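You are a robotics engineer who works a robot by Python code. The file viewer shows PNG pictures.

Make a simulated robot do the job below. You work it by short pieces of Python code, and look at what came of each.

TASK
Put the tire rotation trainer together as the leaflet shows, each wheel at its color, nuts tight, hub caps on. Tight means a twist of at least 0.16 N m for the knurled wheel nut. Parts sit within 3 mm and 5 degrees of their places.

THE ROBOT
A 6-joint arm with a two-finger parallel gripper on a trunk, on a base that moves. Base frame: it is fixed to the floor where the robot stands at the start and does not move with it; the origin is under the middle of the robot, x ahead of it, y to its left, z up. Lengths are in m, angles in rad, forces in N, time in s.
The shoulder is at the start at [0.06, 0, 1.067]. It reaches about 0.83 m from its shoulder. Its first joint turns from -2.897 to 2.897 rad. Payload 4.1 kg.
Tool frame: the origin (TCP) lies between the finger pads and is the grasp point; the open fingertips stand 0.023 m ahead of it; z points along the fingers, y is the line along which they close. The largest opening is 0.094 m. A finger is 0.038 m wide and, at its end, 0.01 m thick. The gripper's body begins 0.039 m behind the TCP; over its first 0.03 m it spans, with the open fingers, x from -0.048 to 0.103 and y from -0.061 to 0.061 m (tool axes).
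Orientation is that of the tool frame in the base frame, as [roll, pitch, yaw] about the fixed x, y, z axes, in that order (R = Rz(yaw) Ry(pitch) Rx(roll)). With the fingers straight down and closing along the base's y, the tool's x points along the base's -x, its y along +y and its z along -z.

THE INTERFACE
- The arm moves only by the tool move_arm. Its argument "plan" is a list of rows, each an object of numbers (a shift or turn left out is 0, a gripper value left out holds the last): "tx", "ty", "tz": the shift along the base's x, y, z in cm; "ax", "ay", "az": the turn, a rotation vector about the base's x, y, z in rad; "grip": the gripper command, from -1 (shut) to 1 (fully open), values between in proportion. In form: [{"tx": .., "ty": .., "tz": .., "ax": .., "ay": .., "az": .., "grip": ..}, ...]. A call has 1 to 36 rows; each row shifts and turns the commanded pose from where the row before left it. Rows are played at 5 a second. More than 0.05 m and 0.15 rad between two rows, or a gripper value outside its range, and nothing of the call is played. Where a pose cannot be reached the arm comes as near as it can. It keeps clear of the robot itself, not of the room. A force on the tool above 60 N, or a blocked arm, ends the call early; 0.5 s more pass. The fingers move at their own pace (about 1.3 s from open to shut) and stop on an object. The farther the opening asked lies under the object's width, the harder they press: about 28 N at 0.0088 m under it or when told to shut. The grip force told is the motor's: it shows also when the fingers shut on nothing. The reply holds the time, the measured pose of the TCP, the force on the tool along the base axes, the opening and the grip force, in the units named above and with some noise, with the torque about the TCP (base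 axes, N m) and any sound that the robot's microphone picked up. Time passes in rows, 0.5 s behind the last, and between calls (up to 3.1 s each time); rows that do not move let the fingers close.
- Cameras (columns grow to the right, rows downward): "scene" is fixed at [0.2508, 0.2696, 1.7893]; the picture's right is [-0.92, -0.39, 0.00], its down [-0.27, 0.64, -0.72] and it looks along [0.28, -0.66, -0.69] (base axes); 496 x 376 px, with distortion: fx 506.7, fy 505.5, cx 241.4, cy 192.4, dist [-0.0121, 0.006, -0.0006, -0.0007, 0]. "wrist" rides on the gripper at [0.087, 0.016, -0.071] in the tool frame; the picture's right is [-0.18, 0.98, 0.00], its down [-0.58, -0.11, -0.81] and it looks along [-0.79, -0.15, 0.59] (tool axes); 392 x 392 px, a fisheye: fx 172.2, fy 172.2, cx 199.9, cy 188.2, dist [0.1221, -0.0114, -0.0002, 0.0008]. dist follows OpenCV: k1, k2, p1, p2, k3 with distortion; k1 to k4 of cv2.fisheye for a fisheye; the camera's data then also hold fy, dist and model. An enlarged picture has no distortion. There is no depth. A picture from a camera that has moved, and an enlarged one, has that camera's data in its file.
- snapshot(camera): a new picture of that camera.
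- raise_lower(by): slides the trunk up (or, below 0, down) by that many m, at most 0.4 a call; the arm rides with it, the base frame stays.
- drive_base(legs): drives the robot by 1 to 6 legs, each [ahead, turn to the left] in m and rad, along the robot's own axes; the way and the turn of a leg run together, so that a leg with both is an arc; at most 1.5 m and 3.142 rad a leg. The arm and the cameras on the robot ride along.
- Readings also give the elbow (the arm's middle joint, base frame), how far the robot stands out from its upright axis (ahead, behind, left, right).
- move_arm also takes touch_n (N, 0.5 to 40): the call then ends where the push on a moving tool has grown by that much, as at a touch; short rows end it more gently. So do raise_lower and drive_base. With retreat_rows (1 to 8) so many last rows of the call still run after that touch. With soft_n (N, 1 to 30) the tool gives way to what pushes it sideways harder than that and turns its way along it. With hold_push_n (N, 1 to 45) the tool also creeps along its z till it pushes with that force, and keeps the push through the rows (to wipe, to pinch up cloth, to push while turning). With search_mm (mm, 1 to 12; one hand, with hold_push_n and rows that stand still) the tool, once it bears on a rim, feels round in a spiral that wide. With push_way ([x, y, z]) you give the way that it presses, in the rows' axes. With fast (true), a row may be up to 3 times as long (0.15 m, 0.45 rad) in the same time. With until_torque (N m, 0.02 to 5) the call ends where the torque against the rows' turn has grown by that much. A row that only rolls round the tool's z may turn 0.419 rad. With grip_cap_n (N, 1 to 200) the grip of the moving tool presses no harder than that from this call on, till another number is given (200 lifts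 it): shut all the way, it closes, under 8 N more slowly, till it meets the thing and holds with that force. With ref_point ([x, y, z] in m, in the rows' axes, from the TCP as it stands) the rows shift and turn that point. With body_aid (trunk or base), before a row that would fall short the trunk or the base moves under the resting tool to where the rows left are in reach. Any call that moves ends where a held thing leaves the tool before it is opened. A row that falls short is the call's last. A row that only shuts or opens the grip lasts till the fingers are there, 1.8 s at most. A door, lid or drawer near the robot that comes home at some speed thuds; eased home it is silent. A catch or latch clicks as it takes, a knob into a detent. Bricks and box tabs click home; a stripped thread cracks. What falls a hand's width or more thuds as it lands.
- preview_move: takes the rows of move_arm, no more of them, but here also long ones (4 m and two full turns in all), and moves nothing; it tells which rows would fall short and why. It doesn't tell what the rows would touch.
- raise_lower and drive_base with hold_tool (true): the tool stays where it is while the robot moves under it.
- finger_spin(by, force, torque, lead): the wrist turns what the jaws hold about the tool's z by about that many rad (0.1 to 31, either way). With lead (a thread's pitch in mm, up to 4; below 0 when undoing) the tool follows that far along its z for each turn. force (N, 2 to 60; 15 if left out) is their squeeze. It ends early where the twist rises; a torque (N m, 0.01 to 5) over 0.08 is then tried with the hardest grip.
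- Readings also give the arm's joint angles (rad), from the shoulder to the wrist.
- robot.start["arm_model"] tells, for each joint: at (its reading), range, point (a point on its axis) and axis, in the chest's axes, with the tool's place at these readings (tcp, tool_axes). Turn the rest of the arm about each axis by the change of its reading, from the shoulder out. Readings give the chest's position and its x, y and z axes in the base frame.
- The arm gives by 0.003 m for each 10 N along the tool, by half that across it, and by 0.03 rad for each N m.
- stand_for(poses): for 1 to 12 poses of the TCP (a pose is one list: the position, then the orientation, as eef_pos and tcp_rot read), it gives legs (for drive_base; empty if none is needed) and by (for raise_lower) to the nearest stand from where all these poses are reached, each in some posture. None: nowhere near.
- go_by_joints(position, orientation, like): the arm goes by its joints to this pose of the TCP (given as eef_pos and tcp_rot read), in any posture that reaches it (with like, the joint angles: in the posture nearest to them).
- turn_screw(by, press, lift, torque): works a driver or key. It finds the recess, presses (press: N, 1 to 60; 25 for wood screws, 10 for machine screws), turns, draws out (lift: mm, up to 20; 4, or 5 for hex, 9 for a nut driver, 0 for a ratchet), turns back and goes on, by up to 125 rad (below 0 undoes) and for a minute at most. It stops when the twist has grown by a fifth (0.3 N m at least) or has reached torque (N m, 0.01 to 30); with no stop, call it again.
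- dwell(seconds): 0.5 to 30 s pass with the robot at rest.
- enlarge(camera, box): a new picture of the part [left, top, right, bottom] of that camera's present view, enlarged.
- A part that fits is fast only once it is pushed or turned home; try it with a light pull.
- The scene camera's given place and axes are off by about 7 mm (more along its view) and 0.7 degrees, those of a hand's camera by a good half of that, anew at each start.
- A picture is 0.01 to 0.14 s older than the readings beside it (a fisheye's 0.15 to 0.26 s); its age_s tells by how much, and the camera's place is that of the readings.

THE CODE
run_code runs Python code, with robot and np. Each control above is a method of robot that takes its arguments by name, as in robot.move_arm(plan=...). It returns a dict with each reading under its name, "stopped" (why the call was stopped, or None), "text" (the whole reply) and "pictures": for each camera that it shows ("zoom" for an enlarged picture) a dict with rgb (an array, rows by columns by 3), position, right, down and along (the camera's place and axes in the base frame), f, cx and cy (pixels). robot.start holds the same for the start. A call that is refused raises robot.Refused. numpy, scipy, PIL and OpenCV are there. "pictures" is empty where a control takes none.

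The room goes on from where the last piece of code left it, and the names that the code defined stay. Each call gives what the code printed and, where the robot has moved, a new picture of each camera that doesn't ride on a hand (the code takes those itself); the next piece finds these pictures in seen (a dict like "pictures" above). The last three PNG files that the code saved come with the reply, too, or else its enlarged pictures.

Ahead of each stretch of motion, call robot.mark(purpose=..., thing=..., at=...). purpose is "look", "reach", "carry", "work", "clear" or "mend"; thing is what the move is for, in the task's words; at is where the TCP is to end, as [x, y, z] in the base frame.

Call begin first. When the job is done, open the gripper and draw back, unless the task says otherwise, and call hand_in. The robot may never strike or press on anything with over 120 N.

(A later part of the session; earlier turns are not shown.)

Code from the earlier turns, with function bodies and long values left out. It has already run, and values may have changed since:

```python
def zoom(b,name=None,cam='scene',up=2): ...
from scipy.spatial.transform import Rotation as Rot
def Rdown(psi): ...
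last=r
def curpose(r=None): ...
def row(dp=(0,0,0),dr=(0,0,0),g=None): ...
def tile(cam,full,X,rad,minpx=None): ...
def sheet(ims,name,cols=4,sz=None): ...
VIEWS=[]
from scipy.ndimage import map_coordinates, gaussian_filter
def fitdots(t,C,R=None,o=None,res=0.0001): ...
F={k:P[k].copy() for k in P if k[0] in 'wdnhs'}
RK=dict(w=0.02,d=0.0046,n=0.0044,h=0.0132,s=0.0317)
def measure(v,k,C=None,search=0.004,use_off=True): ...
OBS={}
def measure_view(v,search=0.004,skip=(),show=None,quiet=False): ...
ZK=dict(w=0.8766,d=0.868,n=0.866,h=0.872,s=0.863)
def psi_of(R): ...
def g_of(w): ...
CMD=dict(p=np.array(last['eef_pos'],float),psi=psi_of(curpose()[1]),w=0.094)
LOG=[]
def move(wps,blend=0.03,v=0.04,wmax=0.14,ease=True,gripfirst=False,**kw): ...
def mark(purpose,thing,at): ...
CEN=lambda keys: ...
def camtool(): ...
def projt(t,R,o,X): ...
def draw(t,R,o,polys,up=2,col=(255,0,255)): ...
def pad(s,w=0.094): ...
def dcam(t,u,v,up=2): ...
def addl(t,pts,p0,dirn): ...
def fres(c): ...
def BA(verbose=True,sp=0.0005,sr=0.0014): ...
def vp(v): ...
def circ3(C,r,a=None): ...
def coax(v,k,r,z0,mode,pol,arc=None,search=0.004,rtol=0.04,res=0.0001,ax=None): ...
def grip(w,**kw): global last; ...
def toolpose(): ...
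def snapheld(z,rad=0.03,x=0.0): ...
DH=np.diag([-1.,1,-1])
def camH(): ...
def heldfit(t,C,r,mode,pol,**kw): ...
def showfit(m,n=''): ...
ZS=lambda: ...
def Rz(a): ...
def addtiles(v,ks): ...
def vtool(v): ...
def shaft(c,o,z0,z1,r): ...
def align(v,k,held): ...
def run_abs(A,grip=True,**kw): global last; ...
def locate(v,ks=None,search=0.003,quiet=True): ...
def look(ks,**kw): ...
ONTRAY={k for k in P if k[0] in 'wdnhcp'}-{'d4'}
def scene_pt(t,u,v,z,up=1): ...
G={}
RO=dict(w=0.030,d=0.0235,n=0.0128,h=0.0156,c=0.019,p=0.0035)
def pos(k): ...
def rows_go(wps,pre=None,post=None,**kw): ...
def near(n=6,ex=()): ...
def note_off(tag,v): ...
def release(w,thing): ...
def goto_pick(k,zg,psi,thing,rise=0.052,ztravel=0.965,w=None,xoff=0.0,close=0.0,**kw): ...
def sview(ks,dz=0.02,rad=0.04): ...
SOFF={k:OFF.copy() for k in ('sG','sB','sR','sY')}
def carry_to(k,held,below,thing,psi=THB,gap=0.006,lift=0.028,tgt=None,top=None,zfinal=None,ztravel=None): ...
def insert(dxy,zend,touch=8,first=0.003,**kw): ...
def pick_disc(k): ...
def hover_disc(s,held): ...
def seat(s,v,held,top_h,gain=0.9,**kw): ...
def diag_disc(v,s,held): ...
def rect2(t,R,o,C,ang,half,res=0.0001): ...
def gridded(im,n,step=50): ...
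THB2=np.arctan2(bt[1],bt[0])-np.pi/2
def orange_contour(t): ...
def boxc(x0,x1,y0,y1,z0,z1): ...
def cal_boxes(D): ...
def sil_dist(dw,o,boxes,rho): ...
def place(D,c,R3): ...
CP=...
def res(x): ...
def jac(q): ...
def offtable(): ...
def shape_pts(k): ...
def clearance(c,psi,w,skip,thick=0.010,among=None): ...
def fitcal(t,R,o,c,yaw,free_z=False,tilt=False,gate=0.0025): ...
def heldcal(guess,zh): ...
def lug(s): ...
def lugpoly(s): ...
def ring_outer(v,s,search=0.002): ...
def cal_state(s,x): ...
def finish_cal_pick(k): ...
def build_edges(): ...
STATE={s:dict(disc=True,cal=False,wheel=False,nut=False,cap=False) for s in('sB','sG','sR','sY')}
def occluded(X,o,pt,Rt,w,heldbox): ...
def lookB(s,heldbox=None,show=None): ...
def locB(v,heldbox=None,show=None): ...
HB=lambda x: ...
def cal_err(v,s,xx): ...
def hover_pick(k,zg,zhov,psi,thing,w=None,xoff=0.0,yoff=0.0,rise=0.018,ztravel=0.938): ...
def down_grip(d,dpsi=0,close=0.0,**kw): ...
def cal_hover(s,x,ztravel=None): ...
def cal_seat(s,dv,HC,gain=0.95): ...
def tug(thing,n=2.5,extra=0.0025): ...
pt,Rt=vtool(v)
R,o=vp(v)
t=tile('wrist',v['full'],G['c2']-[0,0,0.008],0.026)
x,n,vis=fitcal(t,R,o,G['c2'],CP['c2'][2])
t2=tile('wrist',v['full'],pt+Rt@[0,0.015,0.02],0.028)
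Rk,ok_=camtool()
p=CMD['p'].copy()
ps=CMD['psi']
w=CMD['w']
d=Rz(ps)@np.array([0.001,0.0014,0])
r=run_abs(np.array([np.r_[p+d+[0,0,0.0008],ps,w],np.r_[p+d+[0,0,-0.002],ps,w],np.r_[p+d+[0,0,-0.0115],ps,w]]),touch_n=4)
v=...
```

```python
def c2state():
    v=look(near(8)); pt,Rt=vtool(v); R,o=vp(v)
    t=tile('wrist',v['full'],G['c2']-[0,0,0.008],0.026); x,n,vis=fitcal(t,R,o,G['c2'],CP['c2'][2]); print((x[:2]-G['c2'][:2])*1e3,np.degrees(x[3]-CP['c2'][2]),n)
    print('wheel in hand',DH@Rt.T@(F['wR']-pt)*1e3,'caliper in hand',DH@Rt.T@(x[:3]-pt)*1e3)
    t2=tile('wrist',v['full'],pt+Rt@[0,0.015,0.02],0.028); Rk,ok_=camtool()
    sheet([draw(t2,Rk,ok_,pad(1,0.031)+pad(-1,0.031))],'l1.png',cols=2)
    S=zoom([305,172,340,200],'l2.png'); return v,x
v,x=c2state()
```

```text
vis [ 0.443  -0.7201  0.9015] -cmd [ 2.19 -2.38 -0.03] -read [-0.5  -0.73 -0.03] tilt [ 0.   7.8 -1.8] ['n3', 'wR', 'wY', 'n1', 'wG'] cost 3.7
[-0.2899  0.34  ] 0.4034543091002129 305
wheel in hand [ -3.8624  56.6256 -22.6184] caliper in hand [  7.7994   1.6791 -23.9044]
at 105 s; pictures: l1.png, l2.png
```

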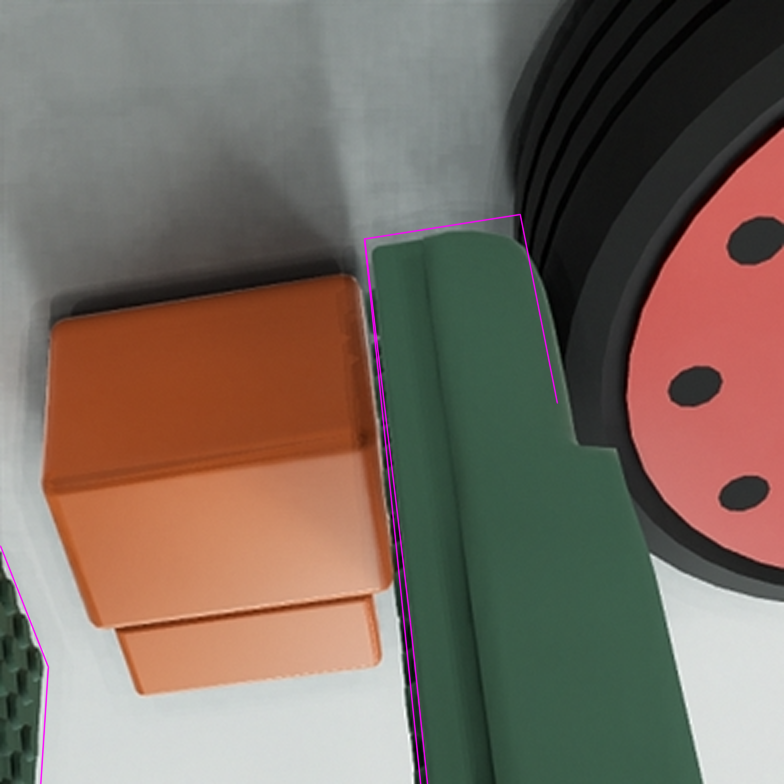

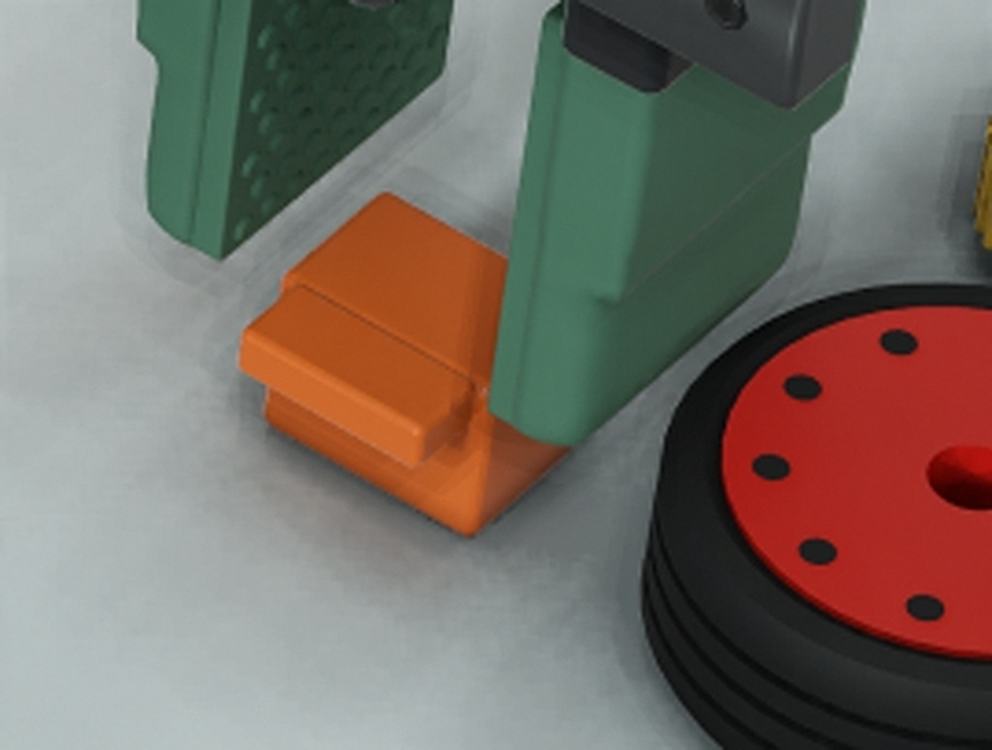

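```python
p=CMD['p'].copy(); ps=CMD['psi']; w=CMD['w']; G['c2']=x[:3].copy()
r=run_abs(np.array([np.r_[p+[0,0,-0.0015],ps,w],np.r_[p+[0,0,-0.004],ps,w],np.r_[p+[0,0,-0.0115],ps,w]]),touch_n=4)
if not r['stopped']:
    grip(0.0)
    HC,vis=finish_cal_pick('c2'); sheet([vis],'l2.png',sz=500)
    v=VIEWS[-1]; m=measure(v,'wR',search=0.002); print('red wheel moved',(m['X']-F['wR'])*1e3)
else: v,x=c2state()
```

```text
t=106.4 rows=3 pos=[ 0.4417 -0.719   0.8901] -cmd=[ 0.9 -1.2  0.1] rot=[1. 9. 2.] F=[0.7, -0.5, -0.1] T=[-0.01, 0.0, -0.01] w=0.0309 gf=0.1
t=107.2 grip pos=[0.4416, -0.7191, 0.89] F=[0.6, 0.8, 0.4] T=[0.0, 0.02, -0.03] w=0.0247 gf=27.8 stop=None []
  vis [ 0.4425 -0.7206  0.8901] -cmd [ 1.73 -2.8   0.07] -read [ 0.94 -1.45  0.07] tilt [-0.7  8.8 -1.6] ['n3', 'wR', 'wY', 'n1'] cost 4.9
expected [  8.3402   1.4545 -12.4935]
held [  8.36  -0.17 -12.49] 0.33 166 | free z [  8.3   -0.16 -12.43] 0.32 166
red wheel moved [ 0.0188 -0.0117  0.    ]
at 107 s; pictures: scene, l2.png
```

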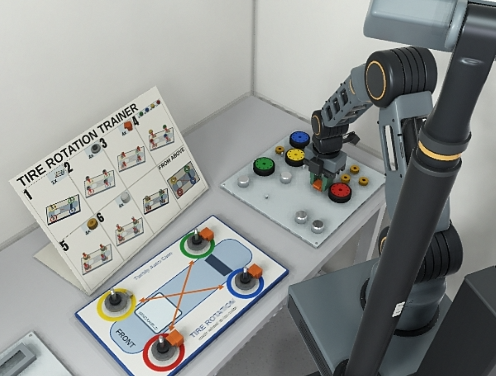

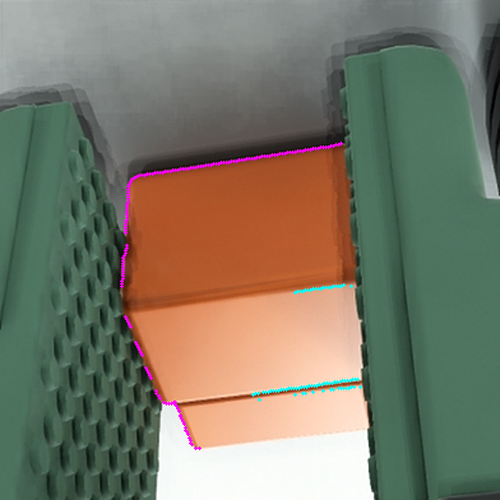

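```python
SOFF['sY']=np.array([0.0012,-0.0015,-0.0003])
v,HC,dv,dy=cal_hover('sY',HC)
```

```text
t=111.7 rows=20 pos=[ 0.7138 -0.2286  0.9184] -cmd=[-0.1 -3.7  0.6] rot=[-0.  2. -3.] F=[0.9, -0.3, 0.0] T=[0.01, 0.04, 0.01] w=0.0247 gf=28.0
  visB [ 0.715  -0.2297  0.9173] -cmd [ 1.06 -4.78 -0.48] -read [ 1.2 -1.1 -1.1] tilt [-0.5  2.  -4.5] n 413 209 sd [1.02 1.02 0.68 0.2  0.13 0.21]
held [  8.31  -0.17 -12.49] 0.51 219 | free z [  7.6    0.09 -11.7 ] 0.44 221
to lug [  0.1971   3.3575 -17.3079] yaw err -0.26172267158785995
at 112 s; pictures: scene, l1.png
```

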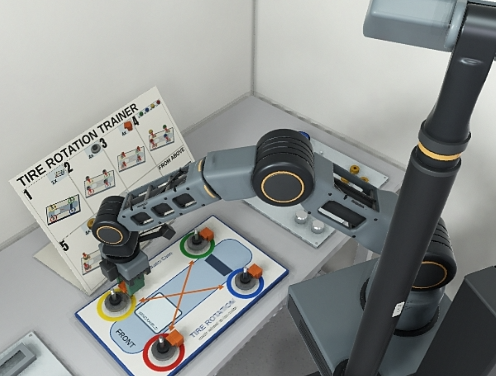

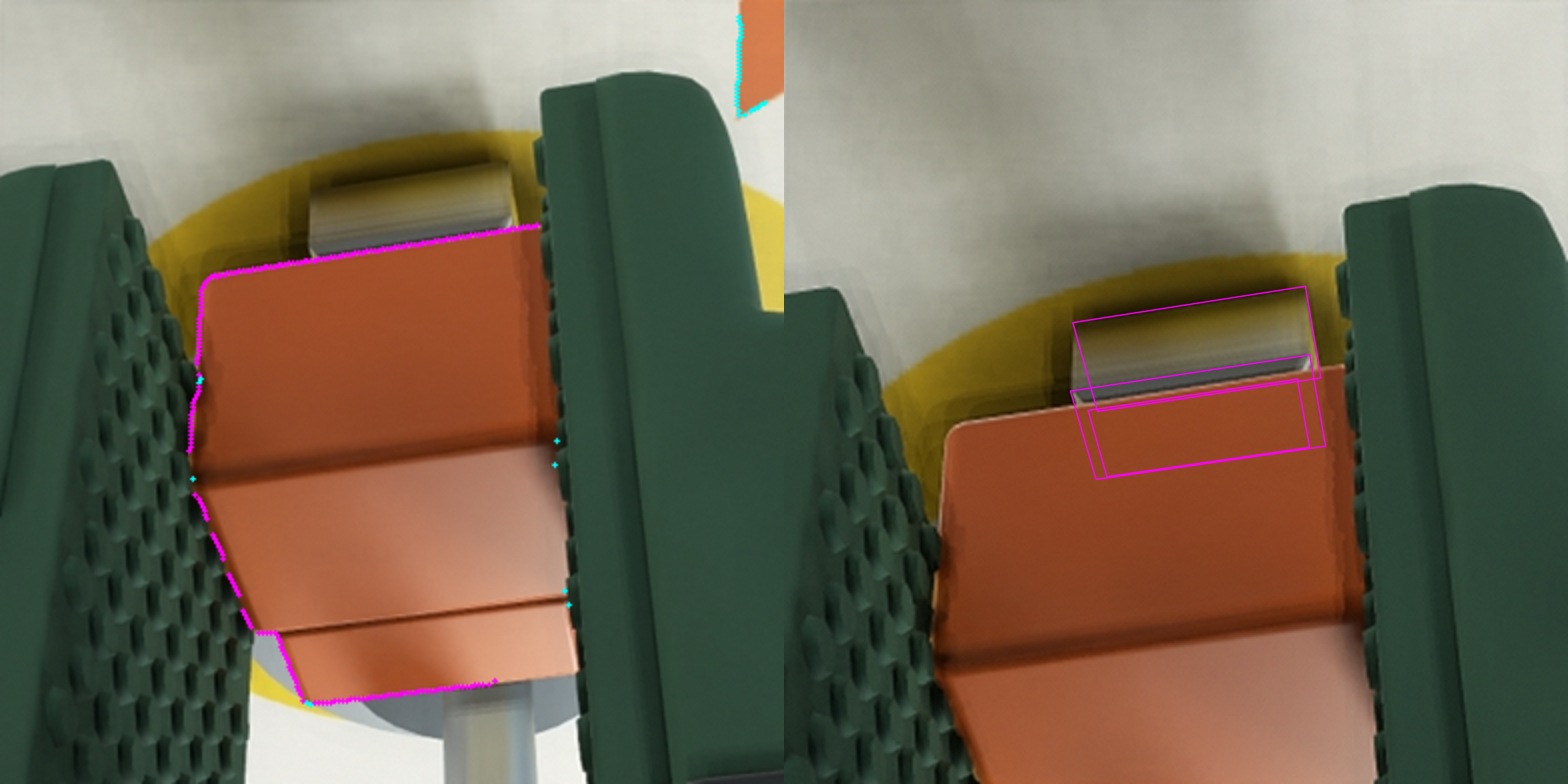

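```python
def cal_seat(s,dv,HC,gain=0.95):
    r=insert(dv[:2]*gain,CMD['p'][2]+dv[2]-0.005,touch=10,first=0.001)
    snap='snap' in r['text']
    v=lookB(s,HB(HC)); dv,dy=cal_err(v,s,HC)
    if snap: STATE[s]['cal']=tug('caliper')
    t,_=snapheld(0.017,0.028,x=-0.01); sheet([t],'l1.png',sz=500)
    return v,dv,snap
v,dv,snap=cal_seat('sY',dv,HC,gain=0.88)
```

```text
t=113.6 rows=2 pos=[ 0.7153 -0.2256  0.9002] -cmd=[ 1.2 -3.6  0. ] rot=[ 3.  7. -3.] F=[0.7, -0.4, 0.3] T=[0.09, 0.15, -0.04] w=0.0247 gf=28.5
    ['heard: snap', "stopped in row 2: the force on the tool changed by as much as was asked; the commanded pose now lies on the row's line, as far along as the tool got"]
  visB [ 0.7151 -0.2262  0.9004] -cmd [ 1.06 -4.19  0.15] -read [-0.2 -0.6  0.2] tilt [-0.3  3.2 -4.6] n 319 159 sd [1.27 1.17 1.01 0.21 0.17 0.23]
to lug [ 0.0619 -0.1926 -0.3867] yaw err -0.25686556015593676
t=114.9 rows=3 pos=[ 0.7154 -0.2256  0.9002] -cmd=[ 1.3 -3.6  0. ] rot=[ 1.  8. -3.] F=[-0.8, -0.8, 0.9] T=[0.03, -0.01, 0.0] w=0.0247 gf=27.7
    ["stopped in row 3: the force on the tool changed by as much as was asked; the commanded pose now lies on the row's line, as far along as the tool got"]
holds True rise 0.0
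at 115 s; pictures: scene, l1.png
```

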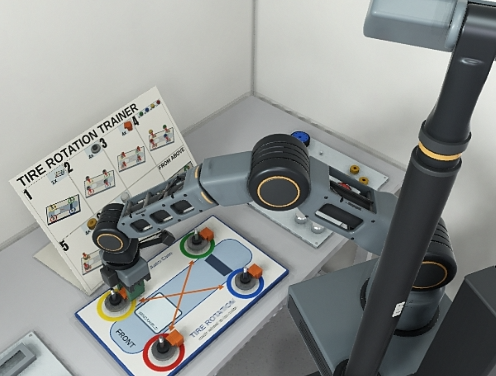

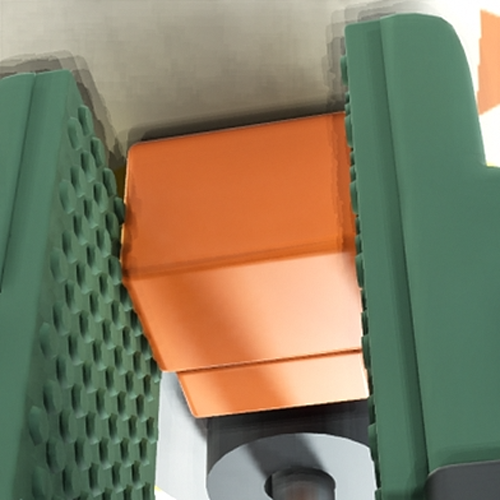

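```python
RO['w']=0.0302
print(ONTRAY)
rem=set(ONTRAY)
for k in ['wG','wR','wY','wB']:
    print(k,[(a,clearance(F[k],THB2+np.radians(a),0.074,k,thick=0.011,among=rem)[0]) for a in range(-45,136,15)])
    rem.discard(k)
for k in ['n4','n3','n2','n1']:
    print(k,[(a,clearance(F[k],THB2+np.radians(a),0.038,k,thick=0.011,among=rem)[0]) for a in range(-45,136,15)])
    rem.discard(k)
for k in ['h4','h3','h2','h1']:
    print(k,[(a,clearance(F[k],THB2+np.radians(a),0.044,k,thick=0.011,among=rem)[0]) for a in range(-45,136,15)])
    rem.discard(k)
```

```text
{'p2', 'p3', 'wY', 'wB', 'n2', 'n4', 'wR', 'h1', 'h3', 'p1', 'wG', 'h4', 'n3', 'p4', 'n1', 'h2'}
wG [(-45, (9.7, 'h2')), (-30, (15.1, 'h1')), (-15, (14.8, 'h1')), (0, (16.0, 'wY')), (15, (14.6, 'h1')), (30, (15.4, 'h1')), (45, (21.9, 'h2')), (60, (10.1, 'h2')), (75, (3.7, 'h2')), (90, (6.6, 'h2')), (105, (6.7, 'h2')), (120, (3.7, 'h2')), (135, (9.7, 'h2'))]
wR [(-45, (22.0, 'n4')), (-30, (16.6, 'n3')), (-15, (5.2, 'n3')), (0, (-2.1, 'n3')), (15, (0.0, 'n3')), (30, (-0.1, 'n3')), (45, (-2.2, 'n3')), (60, (5.8, 'n3')), (75, (17.1, 'n3')), (90, (27.4, 'n3')), (105, (38.3, 'n3')), (120, (31.3, 'n4')), (135, (22.0, 'n4'))]
wY [(-45, (-1.0, 'p1')), (-30, (8.4, 'p1')), (-15, (10.8, 'wB')), (0, (1.8, 'wB')), (15, (0.3, 'wB')), (30, (3.3, 'wB')), (45, (-0.4, 'p2')), (60, (-5.5, 'p2')), (75, (-5.4, 'p2')), (90, (-5.5, 'n1')), (105, (-5.5, 'p1')), (120, (-5.4, 'n1')), (135, (-1.0, 'p1'))]
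wB [(-45, (14.7, 'n1')), (-30, (10.3, 'n1')), (-15, (13.6, 'n1')), (0, (12.9, 'n1')), (15, (10.5, 'n1')), (30, (17.4, 'n1')), (45, (29.2, 'n1')), (60, (24.4, 'p4')), (75, (22.5, 'p4')), (90, (25.6, 'p4')), (105, (23.6, 'p4')), (120, (23.0, 'p4')), (135, (14.7, 'n1'))]
n4 [(-45, (3.9, 'n3')), (-30, (0.1, 'n3')), (-15, (1.9, 'n3')), (0, (8.9, 'n3')), (15, (6.0, 'n2')), (30, (2.3, 'n2')), (45, (5.4, 'n2')), (60, (7.7, 'n2')), (75, (3.5, 'n3')), (90, (-0.2, 'n3')), (105, (3.1, 'n3')), (120, (5.1, 'n3')), (135, (3.9, 'n3'))]
n3 [(-45, (5.6, 'n2')), (-30, (0.6, 'n2')), (-15, (3.1, 'n2')), (0, (5.8, 'n2')), (15, (5.2, 'n2')), (30, (1.5, 'n2')), (45, (1.7, 'n2')), (60, (8.2, 'n2')), (75, (14.2, 'n2')), (90, (20.3, 'n2')), (105, (18.1, 'n2')), (120, (12.4, 'n2')), (135, (5.6, 'n2'))]
n2 [(-45, (73.9, 'p4')), (-30, (78.0, 'p4')), (-15, (84.7, 'p4')), (0, (90.7, 'p4')), (15, (86.6, 'p4')), (30, (79.5, 'p4')), (45, (74.7, 'p4')), (60, (73.0, 'p4')), (75, (74.8, 'p4')), (90, (78.4, 'p4')), (105, (75.9, 'p4')), (120, (73.1, 'p4')), (135, (73.9, 'p4'))]
n1 [(-45, (8.3, 'p1')), (-30, (12.9, 'p1')), (-15, (13.3, 'p1')), (0, (8.6, 'p1')), (15, (4.4, 'p1')), (30, (1.0, 'p1')), (45, (-1.5, 'p1')), (60, (-2.8, 'p1')), (75, (-2.8, 'p1')), (90, (-1.6, 'p1')), (105, (0.7, 'p1')), (120, (4.1, 'p1')), (135, (8.3, 'p1'))]
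h4 [(-45, (-1.1, 'h3')), (-30, (6.5, 'h3')), (-15, (12.8, 'h3')), (0, (20.0, 'h3')), (15, (16.2, 'h3')), (30, (9.5, 'h3')), (45, (2.4, 'h3')), (60, (-2.7, 'h3')), (75, (-1.9, 'h3')), (90, (0.6, 'h3')), (105, (-0.3, 'h3')), (120, (-3.2, 'h3')), (135, (-1.1, 'h3'))]
h3 [(-45, (72.8, 'p3')), (-30, (78.0, 'p3')), (-15, (85.8, 'p3')), (0, (92.3, 'p3')), (15, (86.8, 'p3')), (30, (78.9, 'p3')), (45, (73.3, 'p3')), (60, (71.1, 'p3')), (75, (72.7, 'p3')), (90, (76.1, 'p3')), (105, (73.3, 'p3')), (120, (71.1, 'p3')), (135, (72.8, 'p3'))]
h2 [(-45, (30.9, 'p2')), (-30, (30.0, 'p2')), (-15, (33.7, 'p2')), (0, (34.5, 'p2')), (15, (30.9, 'p2')), (30, (30.1, 'p2')), (45, (34.4, 'p2')), (60, (42.2, 'p2')), (75, (48.7, 'p2')), (90, (50.8, 'p2')), (105, (44.5, 'p2')), (120, (36.6, 'p2')), (135, (30.9, 'p2'))]
h1 [(-45, (40.6, 'p3')), (-30, (46.3, 'p3')), (-15, (54.2, 'p3')), (0, (60.5, 'p3')), (15, (56.6, 'p3')), (30, (49.4, 'p3')), (45, (42.4, 'p3')), (60, (39.1, 'p3')), (75, (40.6, 'p3')), (90, (44.0, 'p3')), (105, (42.3, 'p3')), (120, (39.1, 'p3')), (135, (40.6, 'p3'))]
at 115 s; pictures: none, as the robot has not moved
```

```python
OFF=np.array([0.0014,-0.0033,0.0003])
def heldwheel(guess):
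    t,full=snapheld(-guess[2],0.034,x=-guess[0]); R,o=camH()
    m=fitdots(t,guess,R=R,o=o); m['Xr']=o+R@m['d']*RK['w']/m['ang']; showfit(m,'wheel'); return m,t
def pick_wheel(k,deg,name,rise,ztravel=0.968):
    goto_pick(k,ZK['w']+0.010,THB2+np.radians(deg),name,rise=rise,ztravel=ztravel,w=0.074 if CMD['w']<0.07 else None); ONTRAY.discard(k)
    v=look(near(7)); pt,Rt=vtool(v); ex=DH@Rt.T@(F[k]-pt); print('expected',ex*1e3)
    m,t=heldwheel(ex*[1,0,1]); assert 0.055<last['grip_width']<0.063
    return m,t,v
release(0.036,'caliper')
m,t,v=pick_wheel('wR',90,'red wheel',rise=0.03)
sheet([t,m['vis']],'l1.png',cols=2,sz=600)
```

```text
t=115.6 grip pos=[0.7151, -0.2243, 0.8995] F=[-0.1, -0.3, 0.2] T=[0.0, 0.02, 0.0] w=0.0359 gf=0.2 stop=None []
t=121.2 rows=21 pos=[ 0.3868 -0.7056  0.8876] -cmd=[ 0.2 -3.6 -1.4] rot=[ 1.  8. -3.] F=[0.1, 0.3, 0.1] T=[0.03, 0.02, 0.01] w=0.0586 gf=27.4
  vis [ 0.3871 -0.7065  0.8872] -cmd [ 0.49 -4.52 -1.78] -read [ 0.32 -0.94 -0.4 ] tilt [-1.1  5.5 -6.4] ['n4', 'n3', 'wY', 'wG'] cost 29.1
expected [ 1.4947 -0.4457 -7.9134]
wheel X [ 1.8  -0.08 -7.91] r 19.52 by radius [ 1.8  -0.08 -7.92] inl 1.0
at 121 s; pictures: scene, l1.png
```

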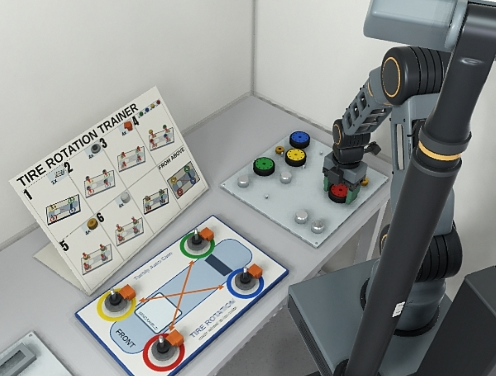

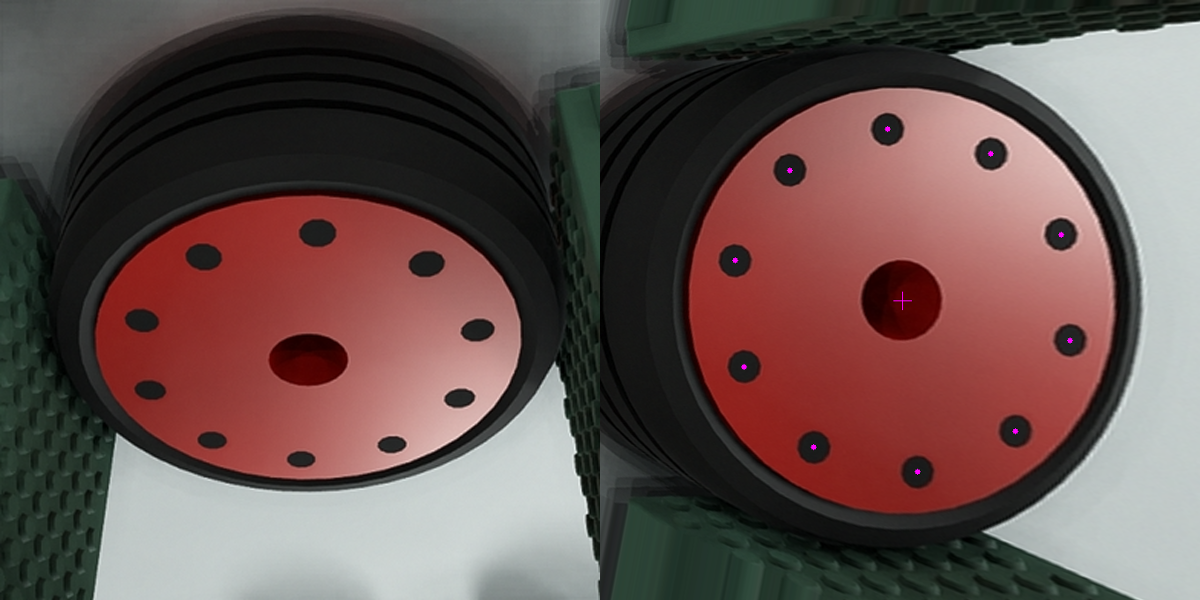

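```python
for k in v['tiles']:
    if (v['id'],k) in OBS: 
        mm=measure(v,k,search=0.002); print(k,((mm['X']-F[k])*1e3).round(2),round(mm['r']*1e3,2),mm['inl'])
HW=m['Xr'].copy()
WB=lambda h:(h[0],0.0305,h[2]-0.022,h[2])
def wheel_hover(s,h,deg,name):
    below=-h[2]+0.022
    carry_to(s,h,below,name,psi=THB2+np.radians(deg),zfinal=ZS()+0.022+below,gap=0.006)
    v=lookB(s,WB(h),show='l2.png'); m,t=heldwheel(h); h=m['Xr'].copy()
    print('to axis',align(v,s,h-[0,0,0.02])[0]*1e3); sheet([t],'l1.png',sz=500)
    return v,h
SOFF['sR']=np.array([0.0015,-0.0035,0.0])
v,HW=wheel_hover('sR',HW,45,'red wheel')
```

```text
n4 [-0.1  -0.29  0.  ] 3.78 0.6916666666666667
n3 [0.03 0.24 0.  ] 4.34 1.0
wY [0.17 0.16 0.  ] 19.52 0.8
wG [-0.15 -0.19  0.  ] 19.44 1.0
t=125.6 rows=20 pos=[ 0.5802 -0.1322  0.96  ] -cmd=[-1.1 -3.4  0.3] rot=[4. 6. 2.] F=[0.0, 0.2, -0.6] T=[-0.06, 0.01, 0.01] w=0.0586 gf=27.9
  visB [ 0.5801 -0.1337  0.9613] -cmd [-1.17 -4.89  1.65] -read [-0.1 -1.5  1.3] tilt [2.9 5.6 0.3] n 608 508 sd [0.75 0.95 0.39 0.15 0.17 0.15]
wheel X [ 1.83 -0.12 -7.92] r 19.49 by radius [ 2.   -0.15 -8.06] inl 0.9
to axis [2.6253 1.2942]
at 126 s; pictures: scene, l2.png, l1.png
```

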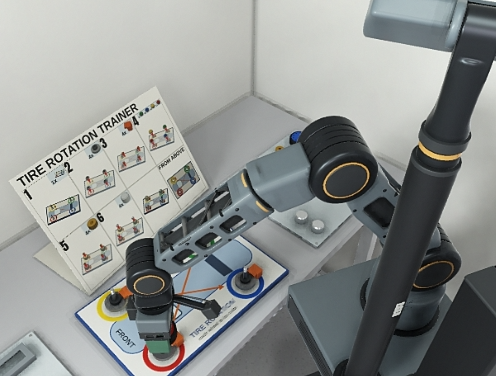

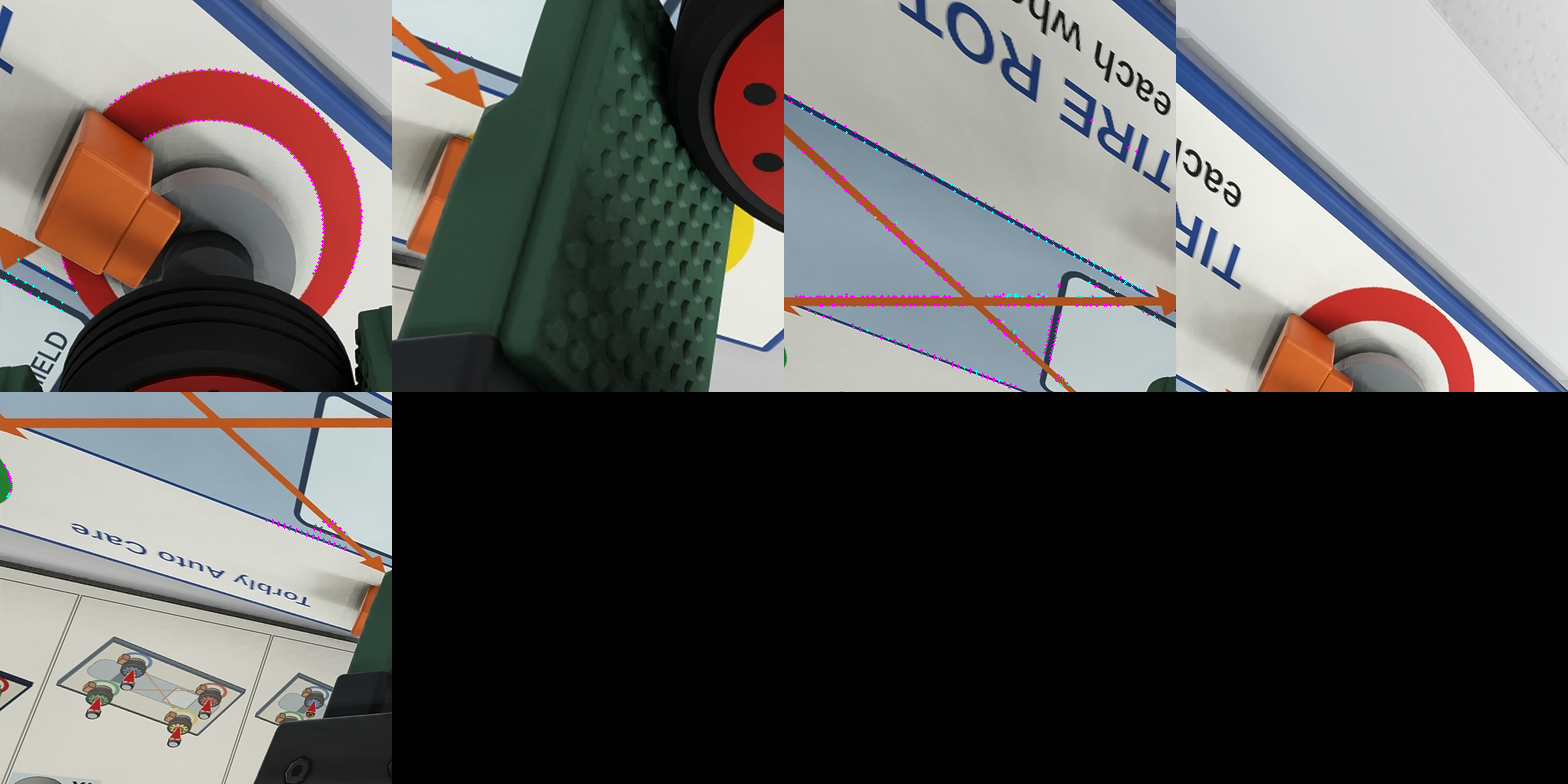

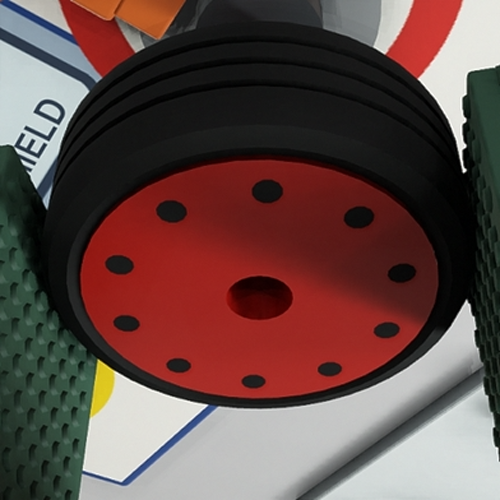

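```python
def wheel_seat(s,v,h,gain=0.72,touch=10,extra=(0,0),first=0.003):
    dxy,pt=align(v,s,h-[0,0,0.015]); zseat=ZS()+0.022+0.022-h[2]
    r=insert(dxy*gain+extra,CMD['p'][2]+(zseat-pt[2])-0.005,touch=touch,first=first)
    v=lookB(s,WB(h)); pt,Rt=vtool(v); m,t=heldwheel(h); h2=m['Xr']
    left=(pt[2]+h2[2]-ZS()-0.044)*1e3; print('off axis',align(v,s,h2)[0]*1e3,'above seat',left); sheet([t],'l1.png',sz=500)
    SOFF[s]=pt-CMD['p']; SOFF[s][2]=0
    return v,left
v,left=wheel_seat('sR',v,HW)
```

```text
t=127.4 rows=3 pos=[ 0.5823 -0.1307  0.9421] -cmd=[-0.8 -2.8  0. ] rot=[ 3.  4. -0.] F=[0.1, -3.1, 0.8] T=[-0.07, 0.01, -0.04] w=0.0586 gf=27.6
    ["stopped in row 3: the force on the tool changed by as much as was asked; the commanded pose now lies on the row's line, as far along as the tool got"]
  visB [ 0.5826 -0.1314  0.9415] -cmd [-0.5  -3.54 -0.58] -read [ 0.3 -0.7 -0.6] tilt [2.2 4.5 1.9] n 559 487 sd [0.99 0.99 0.64 0.13 0.21 0.17]
wheel X [ 2.01 -0.17 -8.06] r 19.52 by radius [ 2.03 -0.18 -8.08] inl 0.9
off axis [-0.0771 -0.9281] above seat 22.209840790200317
at 127 s; pictures: scene, l1.png
```

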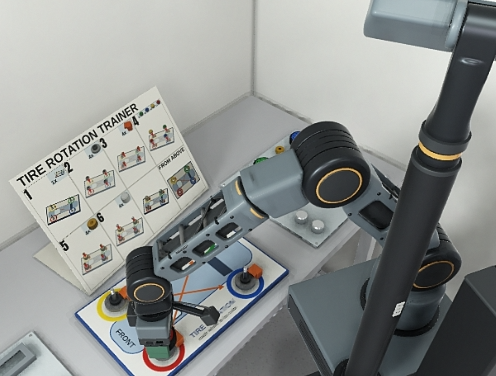

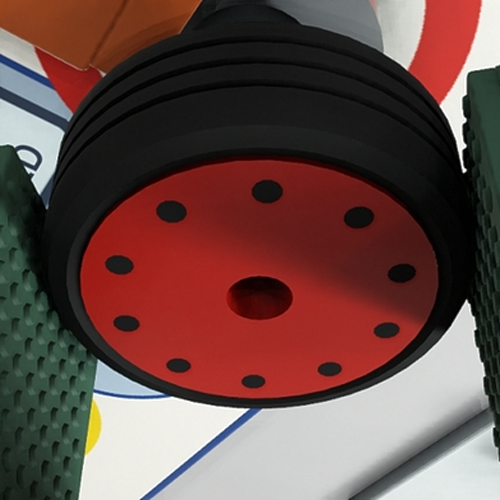

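```python
def recentre(s,v,h,hb,top_h,touch=10,measure_fn=None):
    dxy,pt=align(v,s,h); f=np.array(last['ft_force'][:2]); f=f*max(0,1-0.7/(np.linalg.norm(f)+1e-9)); d=np.r_[dxy+f*0.00015,0]; print('shift',d*1e3)
    zseat=ZS()+top_h-h[2]; p=CMD['p'].copy(); ps=CMD['psi']; w=CMD['w']; zend=p[2]+(zseat-pt[2])-0.005
    return run_abs(np.array([np.r_[p+d+[0,0,0.0006],ps,w],np.r_[p+d+[0,0,0.0003],ps,w],np.r_[p+d+[0,0,-0.003],ps,w],np.r_[(p+d)[:2],zend,ps,w]]),touch_n=touch)
def wheel_state(s,h):
    v=lookB(s,WB(h)); pt,Rt=vtool(v); m,t=heldwheel(h); h2=m['Xr']
    left=(pt[2]+h2[2]-ZS()-0.044)*1e3; print('off axis',align(v,s,h2)[0]*1e3,'above seat',left); sheet([t],'l1.png',sz=500)
    return v,left
recentre('sR',v,HW,WB(HW),0.044)
v,left=wheel_state('sR',HW)
S=zoom([130,310,200,372],'l2.png')
```

```text
shift [-0.0231 -1.2957  0.    ]
t=128.9 rows=4 pos=[ 0.5841 -0.1305  0.9413] -cmd=[ 1.  -1.3  0. ] rot=[4. 8. 2.] F=[-2.6, -2.2, 0.7] T=[-0.01, 0.03, -0.01] w=0.0586 gf=28.2
    ["stopped in row 4: the force on the tool changed by as much as was asked; the commanded pose now lies on the row's line, as far along as the tool got"]
  visB [ 0.5832 -0.1315  0.9416] -cmd [ 0.12 -2.3   0.27] -read [-0.9 -1.   0.3] tilt [2.5 7.  1.7] n 547 474 sd [0.97 1.   0.62 0.13 0.2  0.17]
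wheel X [ 2.01 -0.17 -8.06] r 19.52 by radius [ 2.03 -0.17 -8.08] inl 0.9
off axis [-0.6549 -0.8856] above seat 22.260229401369443
at 129 s; pictures: scene, l1.png, l2.png
```

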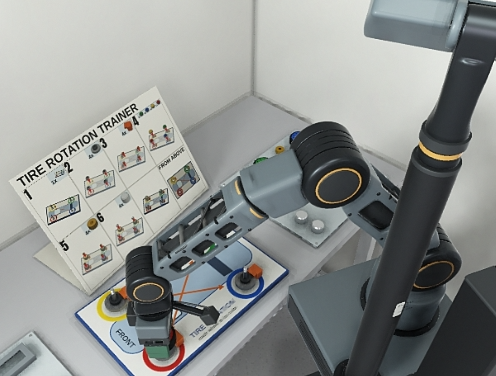

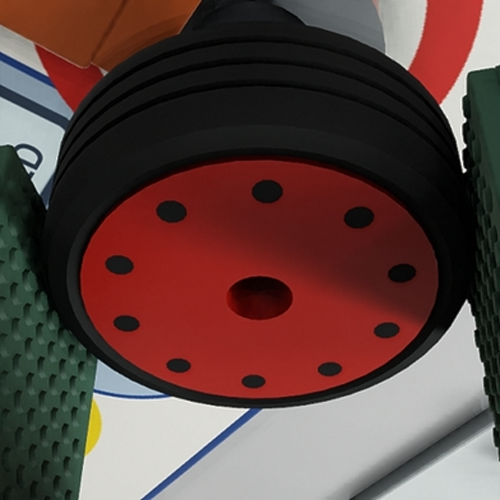

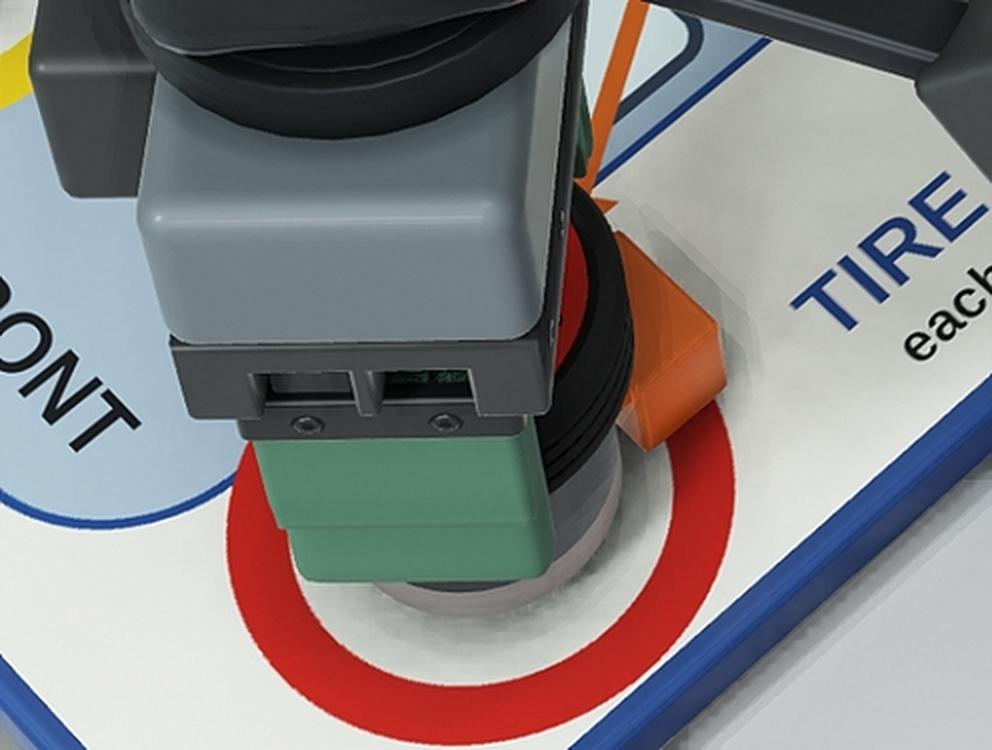

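```python
def recentre(s,v,h,top_h,touch=14,more=1.35):
    dxy,pt=align(v,s,h); f=np.array(last['ft_force'][:2]); f=f*max(0,1-0.7/(np.linalg.norm(f)+1e-9)); d=np.r_[dxy+f*0.00015,0]*more; print('shift',d*1e3)
    zseat=ZS()+top_h-h[2]; p=CMD['p'].copy(); ps=CMD['psi']; w=CMD['w']; zend=p[2]+(zseat-pt[2])-0.006
    return run_abs(np.array([np.r_[p+d*0.6+[0,0,-0.0003],ps,w],np.r_[p+d+[0,0,-0.001],ps,w],np.r_[p+d+[0,0,-0.002],ps,w],np.r_[p+d+[0,0,-0.004],ps,w],np.r_[(p+d)[:2],zend,ps,w]]),touch_n=touch)
recentre('sR',v,HW,0.044)
v,left=wheel_state('sR',HW)
```

```text
shift [-1.247  -1.5519  0.    ]
t=131.0 rows=5 pos=[ 0.5826 -0.1321  0.9196] -cmd=[ 0.7 -1.4  6.6] rot=[7. 4. 1.] F=[-2.7, 1.0, 12.9] T=[-0.09, 0.06, -0.03] w=0.0586 gf=27.7
  visB [ 0.5826 -0.1326  0.9193] -cmd [ 0.77 -1.88  6.26] -read [ 0.  -0.5 -0.3] tilt [5.  3.4 2.1] n 458 421 sd [1.05 0.98 0.69 0.11 0.19 0.18]
wheel X [ 2.01 -0.13 -8.06] r 19.52 by radius [ 2.03 -0.14 -8.08] inl 0.9
off axis [-0.0638  0.1981] above seat -0.025672569887350005
at 131 s; pictures: scene, l1.png
```

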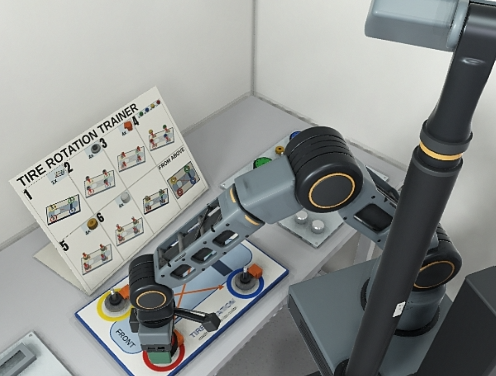

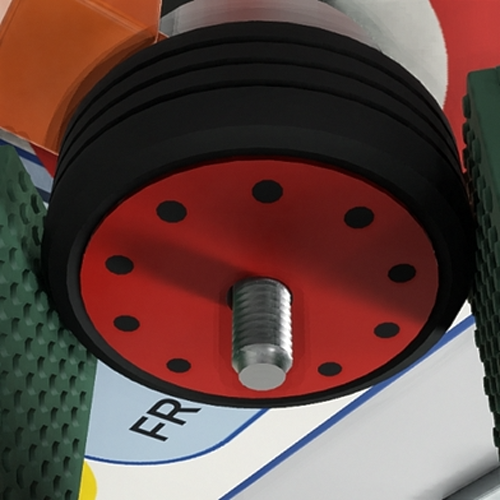

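```python
STATE['sR']['wheel']=True
R,o=vp(v); c=F['sR']; t=tile('wrist',v['full'],c+[0,0,0.050],0.008)
dirn=(o-c)*[1,1,0]; dirn/=np.linalg.norm(dirn); zs=np.arange(0.044,0.057,0.00005); prof=0
for a in (-0.5,-0.25,0,0.25,0.5):
    uv=projt(t,R,o,c+Rz(a)@dirn*0.0039+zs[:,None]*[0,0,1]); pr=map_coordinates(t['rgb'].astype(float).mean(2),[uv[:,1],uv[:,0]],order=1); pr=pr-gaussian_filter(pr,20)
    sp=np.abs(np.fft.rfft(pr[:190]*np.hanning(190),4096)); fr=np.fft.rfftfreq(4096,0.05); j=np.argmax(sp*(fr>0.4)); print('pitch',1/fr[j])
sheet([t],'l3.png',sz=600)
def release(w,thing):
    f0=last['ft_force'][2]; mark('clear',thing,last['eef_pos'])
    if f0>4:
        p=CMD['p']+[0,0,(f0-1)*0.00042]
        return run_abs(np.array([np.r_[p,CMD['psi'],CMD['w']],np.r_[p,CMD['psi'],w]]))
    return grip(w)
OFF=np.array([0.0011,-0.002,0.0003])
release(0.074,'red wheel')
m,t,v=pick_wheel('wB',45,'blue wheel',rise=0.03)
HW=m['Xr'].copy()
SOFF['sB']=np.array([0.0011,-0.002,0.0])
v,HW=wheel_hover('sB',HW,20,'blue wheel')
```

```text
pitch 1.2564417177914111
pitch 1.248780487804878
pitch 1.2337349397590363
pitch 1.248780487804878
pitch 1.2564417177914111
t=131.9 rows=2 pos=[ 0.5826 -0.1315  0.918 ] -cmd=[ 0.7 -0.8 -0. ] rot=[7. 4. 1.] F=[-0.1, 0.2, 0.5] T=[-0.01, 0.01, -0.01] w=0.0737 gf=0.2
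t=138.3 rows=25 pos=[ 0.5546 -0.8723  0.8883] -cmd=[ 0.9  0.5 -0.7] rot=[7. 4. 1.] F=[-0.1, -0.3, 0.2] T=[0.0, -0.02, -0.01] w=0.0583 gf=28.3
  vis [ 0.5564 -0.8745  0.8886] -cmd [ 2.71 -1.67 -0.36] -read [ 1.85 -2.21  0.32] tilt [7.  3.6 2.9] ['wY', 'h2'] cost 10.0
expected [-1.5987  0.2826 -9.3401]
wheel X [-1.53 -0.18 -9.34] r 19.62 by radius [-1.96 -0.09 -8.94] inl 1.0
t=142.4 rows=18 pos=[ 0.5026 -0.3465  0.9602] -cmd=[-0.8 -1.9 -0.5] rot=[8. 1. 2.] F=[0.2, 0.2, -0.4] T=[-0.02, 0.02, -0.02] w=0.0583 gf=28.2
  visB [ 0.5039 -0.3451  0.9605] -cmd [ 0.54 -0.57 -0.18] -read [1.3 1.4 0.3] tilt [ 6.6  5.5 -1.5] n 401 353 sd [0.72 0.87 0.22 0.13 0.13 0.2 ]
wheel X [-1.89 -0.1  -8.94] r 19.52 by radius [-1.88 -0.11 -8.95] inl 1.0
to axis [ 0.6439 -1.6107]
at 142 s; pictures: scene, l3.png, l2.png, l1.png
```

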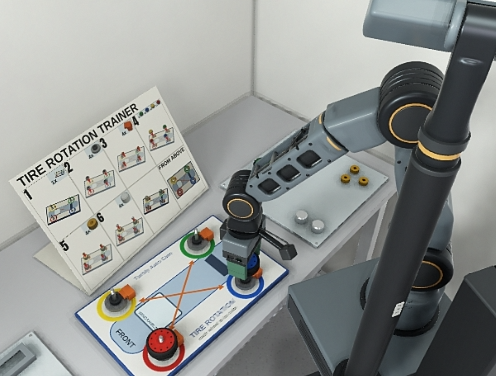

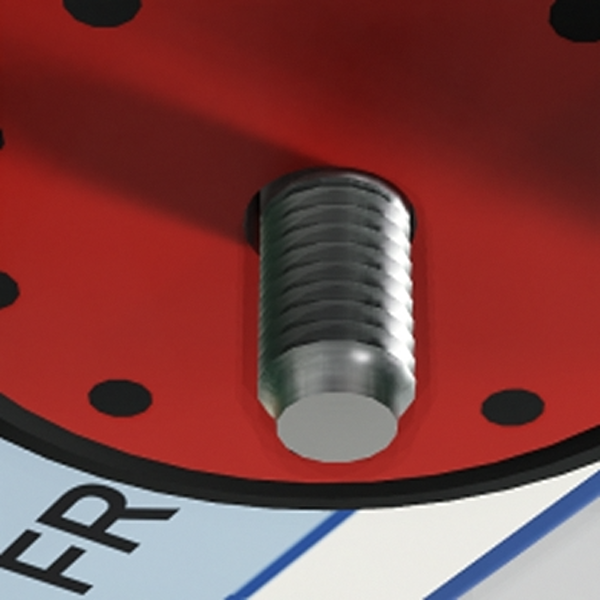

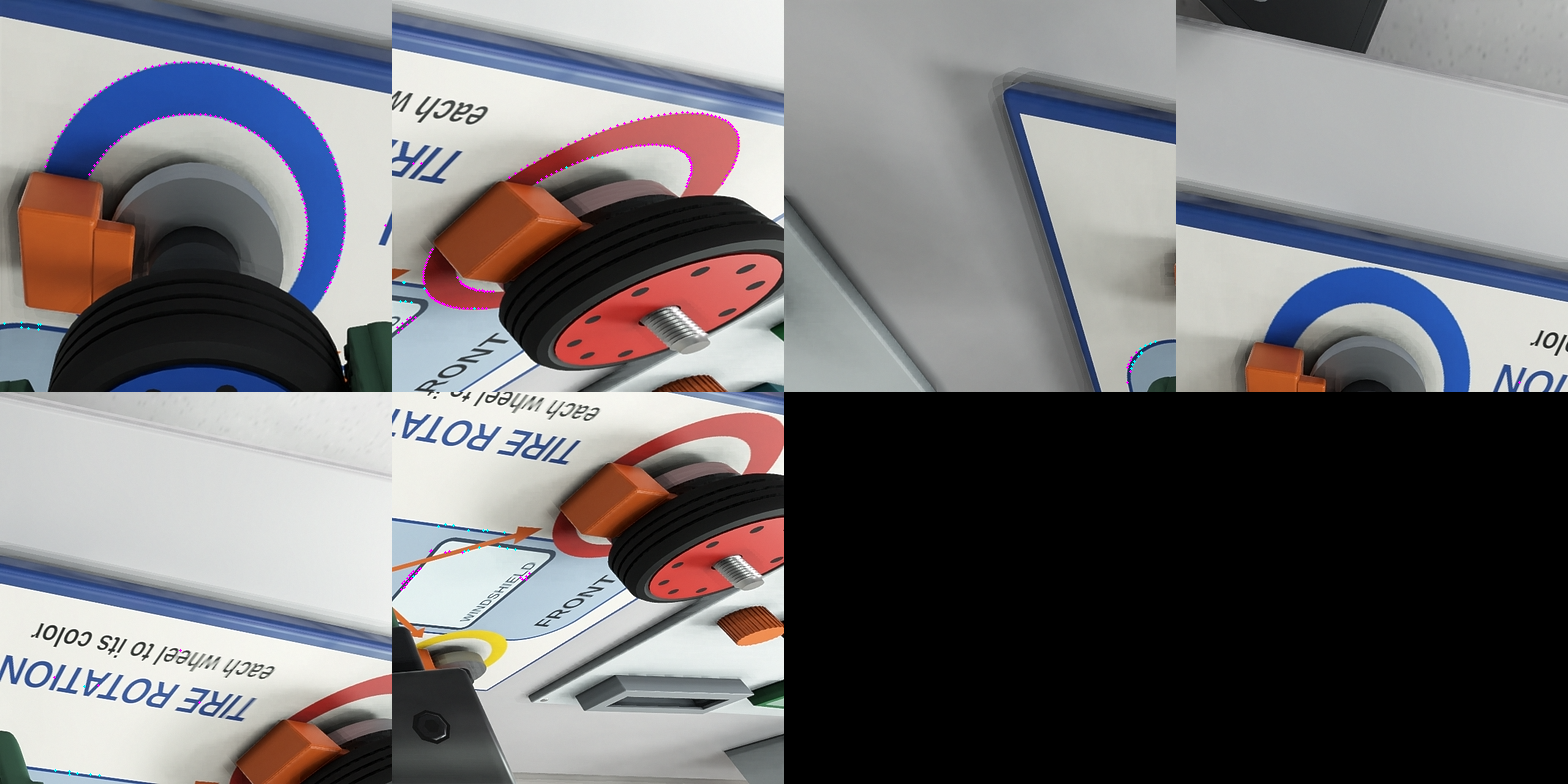

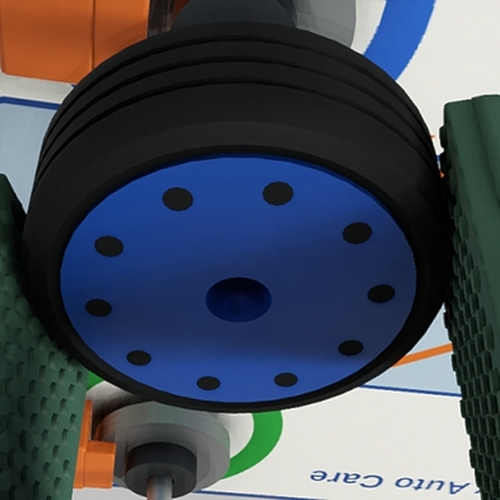

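```python
import re
TILTFIX=np.zeros(2)
def run_abs(A,grip=True,**kw):
    global last,TILTFIX
    rows=[];p=CMD['p'].copy();ps=CMD['psi'];w=CMD['w'];pts=[p.copy()];pss=[ps]; done=not TILTFIX.any()
    for a in A:
        g=None
        if grip and abs(a[4]-w)>1e-6: g=g_of(a[4])
        tf=np.zeros(2)
        if not done and np.linalg.norm(a[:3]-p)>1e-4 and abs(a[3]-ps)<0.13: tf=TILTFIX.copy(); done=True
        rows.append(row(a[:3]-p,(tf[0],tf[1],a[3]-ps),g)); p=a[:3].copy();ps=a[3];w=a[4];pts.append(p);pss.append(ps)
    assert len(rows)<=36,len(rows)
    r=robot.move_arm(plan=rows,**kw); last=r
    if done: TILTFIX=np.zeros(2)
    pm,Rm=curpose()
    if r['stopped']:
        mm=re.search(r'row (\d+)',r['stopped']); i=int(mm.group(1)) if mm else len(rows)
        a,b=pts[i-1],pts[i]; L2=(b-a)@(b-a)
        s=((pm-a)@(b-a)/L2) if L2>1e-10 else 0
        p=a+(b-a)*s if 'line' in r['stopped'] else pm.copy(); ps=pss[i-1]+(pss[i]-pss[i-1])*np.clip(s,0,1)
    CMD.update(p=p,psi=ps,w=w)
    LOG.append((dict(CMD),{k:r[k] for k in r if k not in('pictures',)}))
    tilt=Rot.from_matrix(Rm@Rdown(CMD['psi']).T).as_rotvec()
    print(f"t={r['time_s']} rows={len(rows)} pos={pm} -cmd={((pm-p)*1e3).round(1)} rot={(tilt*1e3).round(0)} F={r['ft_force']} T={r['wrist_torque']} w={r['grip_width']} gf={r['grasp_force']}")
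    extra=[l[:90] for l in r['text'].split('\n') if not l.startswith('joints allow') and l.split(':')[0] not in ('time_s','eef_pos','tcp_rot','ft_force','wrist_torque','grip_width','grasp_force','joint angles','elbow','trunk travel left (down, up)','robot x, y, heading','stands out','chest position','chest axes')]
    if extra: print('   ',extra)
    return r
def wheel_seat(s,v,h,gain=0.65,touch=10):
    global TILTFIX
    pt,Rt=vtool(v); tl=Rot.from_matrix(Rt@Rdown(psi_of(Rt)).T).as_rotvec()[:2]; TILTFIX=-0.6*tl
    dxy,pt=align(v,s,h-[0,0,0.008]); zseat=ZS()+0.044-h[2]
    r=insert(dxy*gain,CMD['p'][2]+(zseat-pt[2])-0.004,touch=touch,first=0.003)
    return wheel_state(s,h)
v,left=wheel_seat('sB',v,HW)
```

```text
t=144.2 rows=3 pos=[ 0.5029 -0.3452  0.9415] -cmd=[-0.9  0.4  0. ] rot=[-3. -1.  2.] F=[0.2, -1.4, -0.6] T=[0.0, -0.01, 0.04] w=0.0583 gf=28.6
    ['stopped in row 3: the force on the tool changed by as much as was asked; the commanded pos']
  visB [ 0.5038 -0.3463  0.9416] -cmd [ 0.06 -0.78  0.09] -read [ 0.9 -1.1  0.1] tilt [-1.1  1.7 -0.7] n 344 308 sd [0.72 1.02 0.23 0.14 0.11 0.2 ]
wheel X [-1.87 -0.1  -8.95] r 19.52 by radius [-1.88 -0.1  -8.94] inl 1.0
off axis [ 0.6005 -0.215 ] above seat 21.41212772962346
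at 144 s; pictures: scene, l1.png
```

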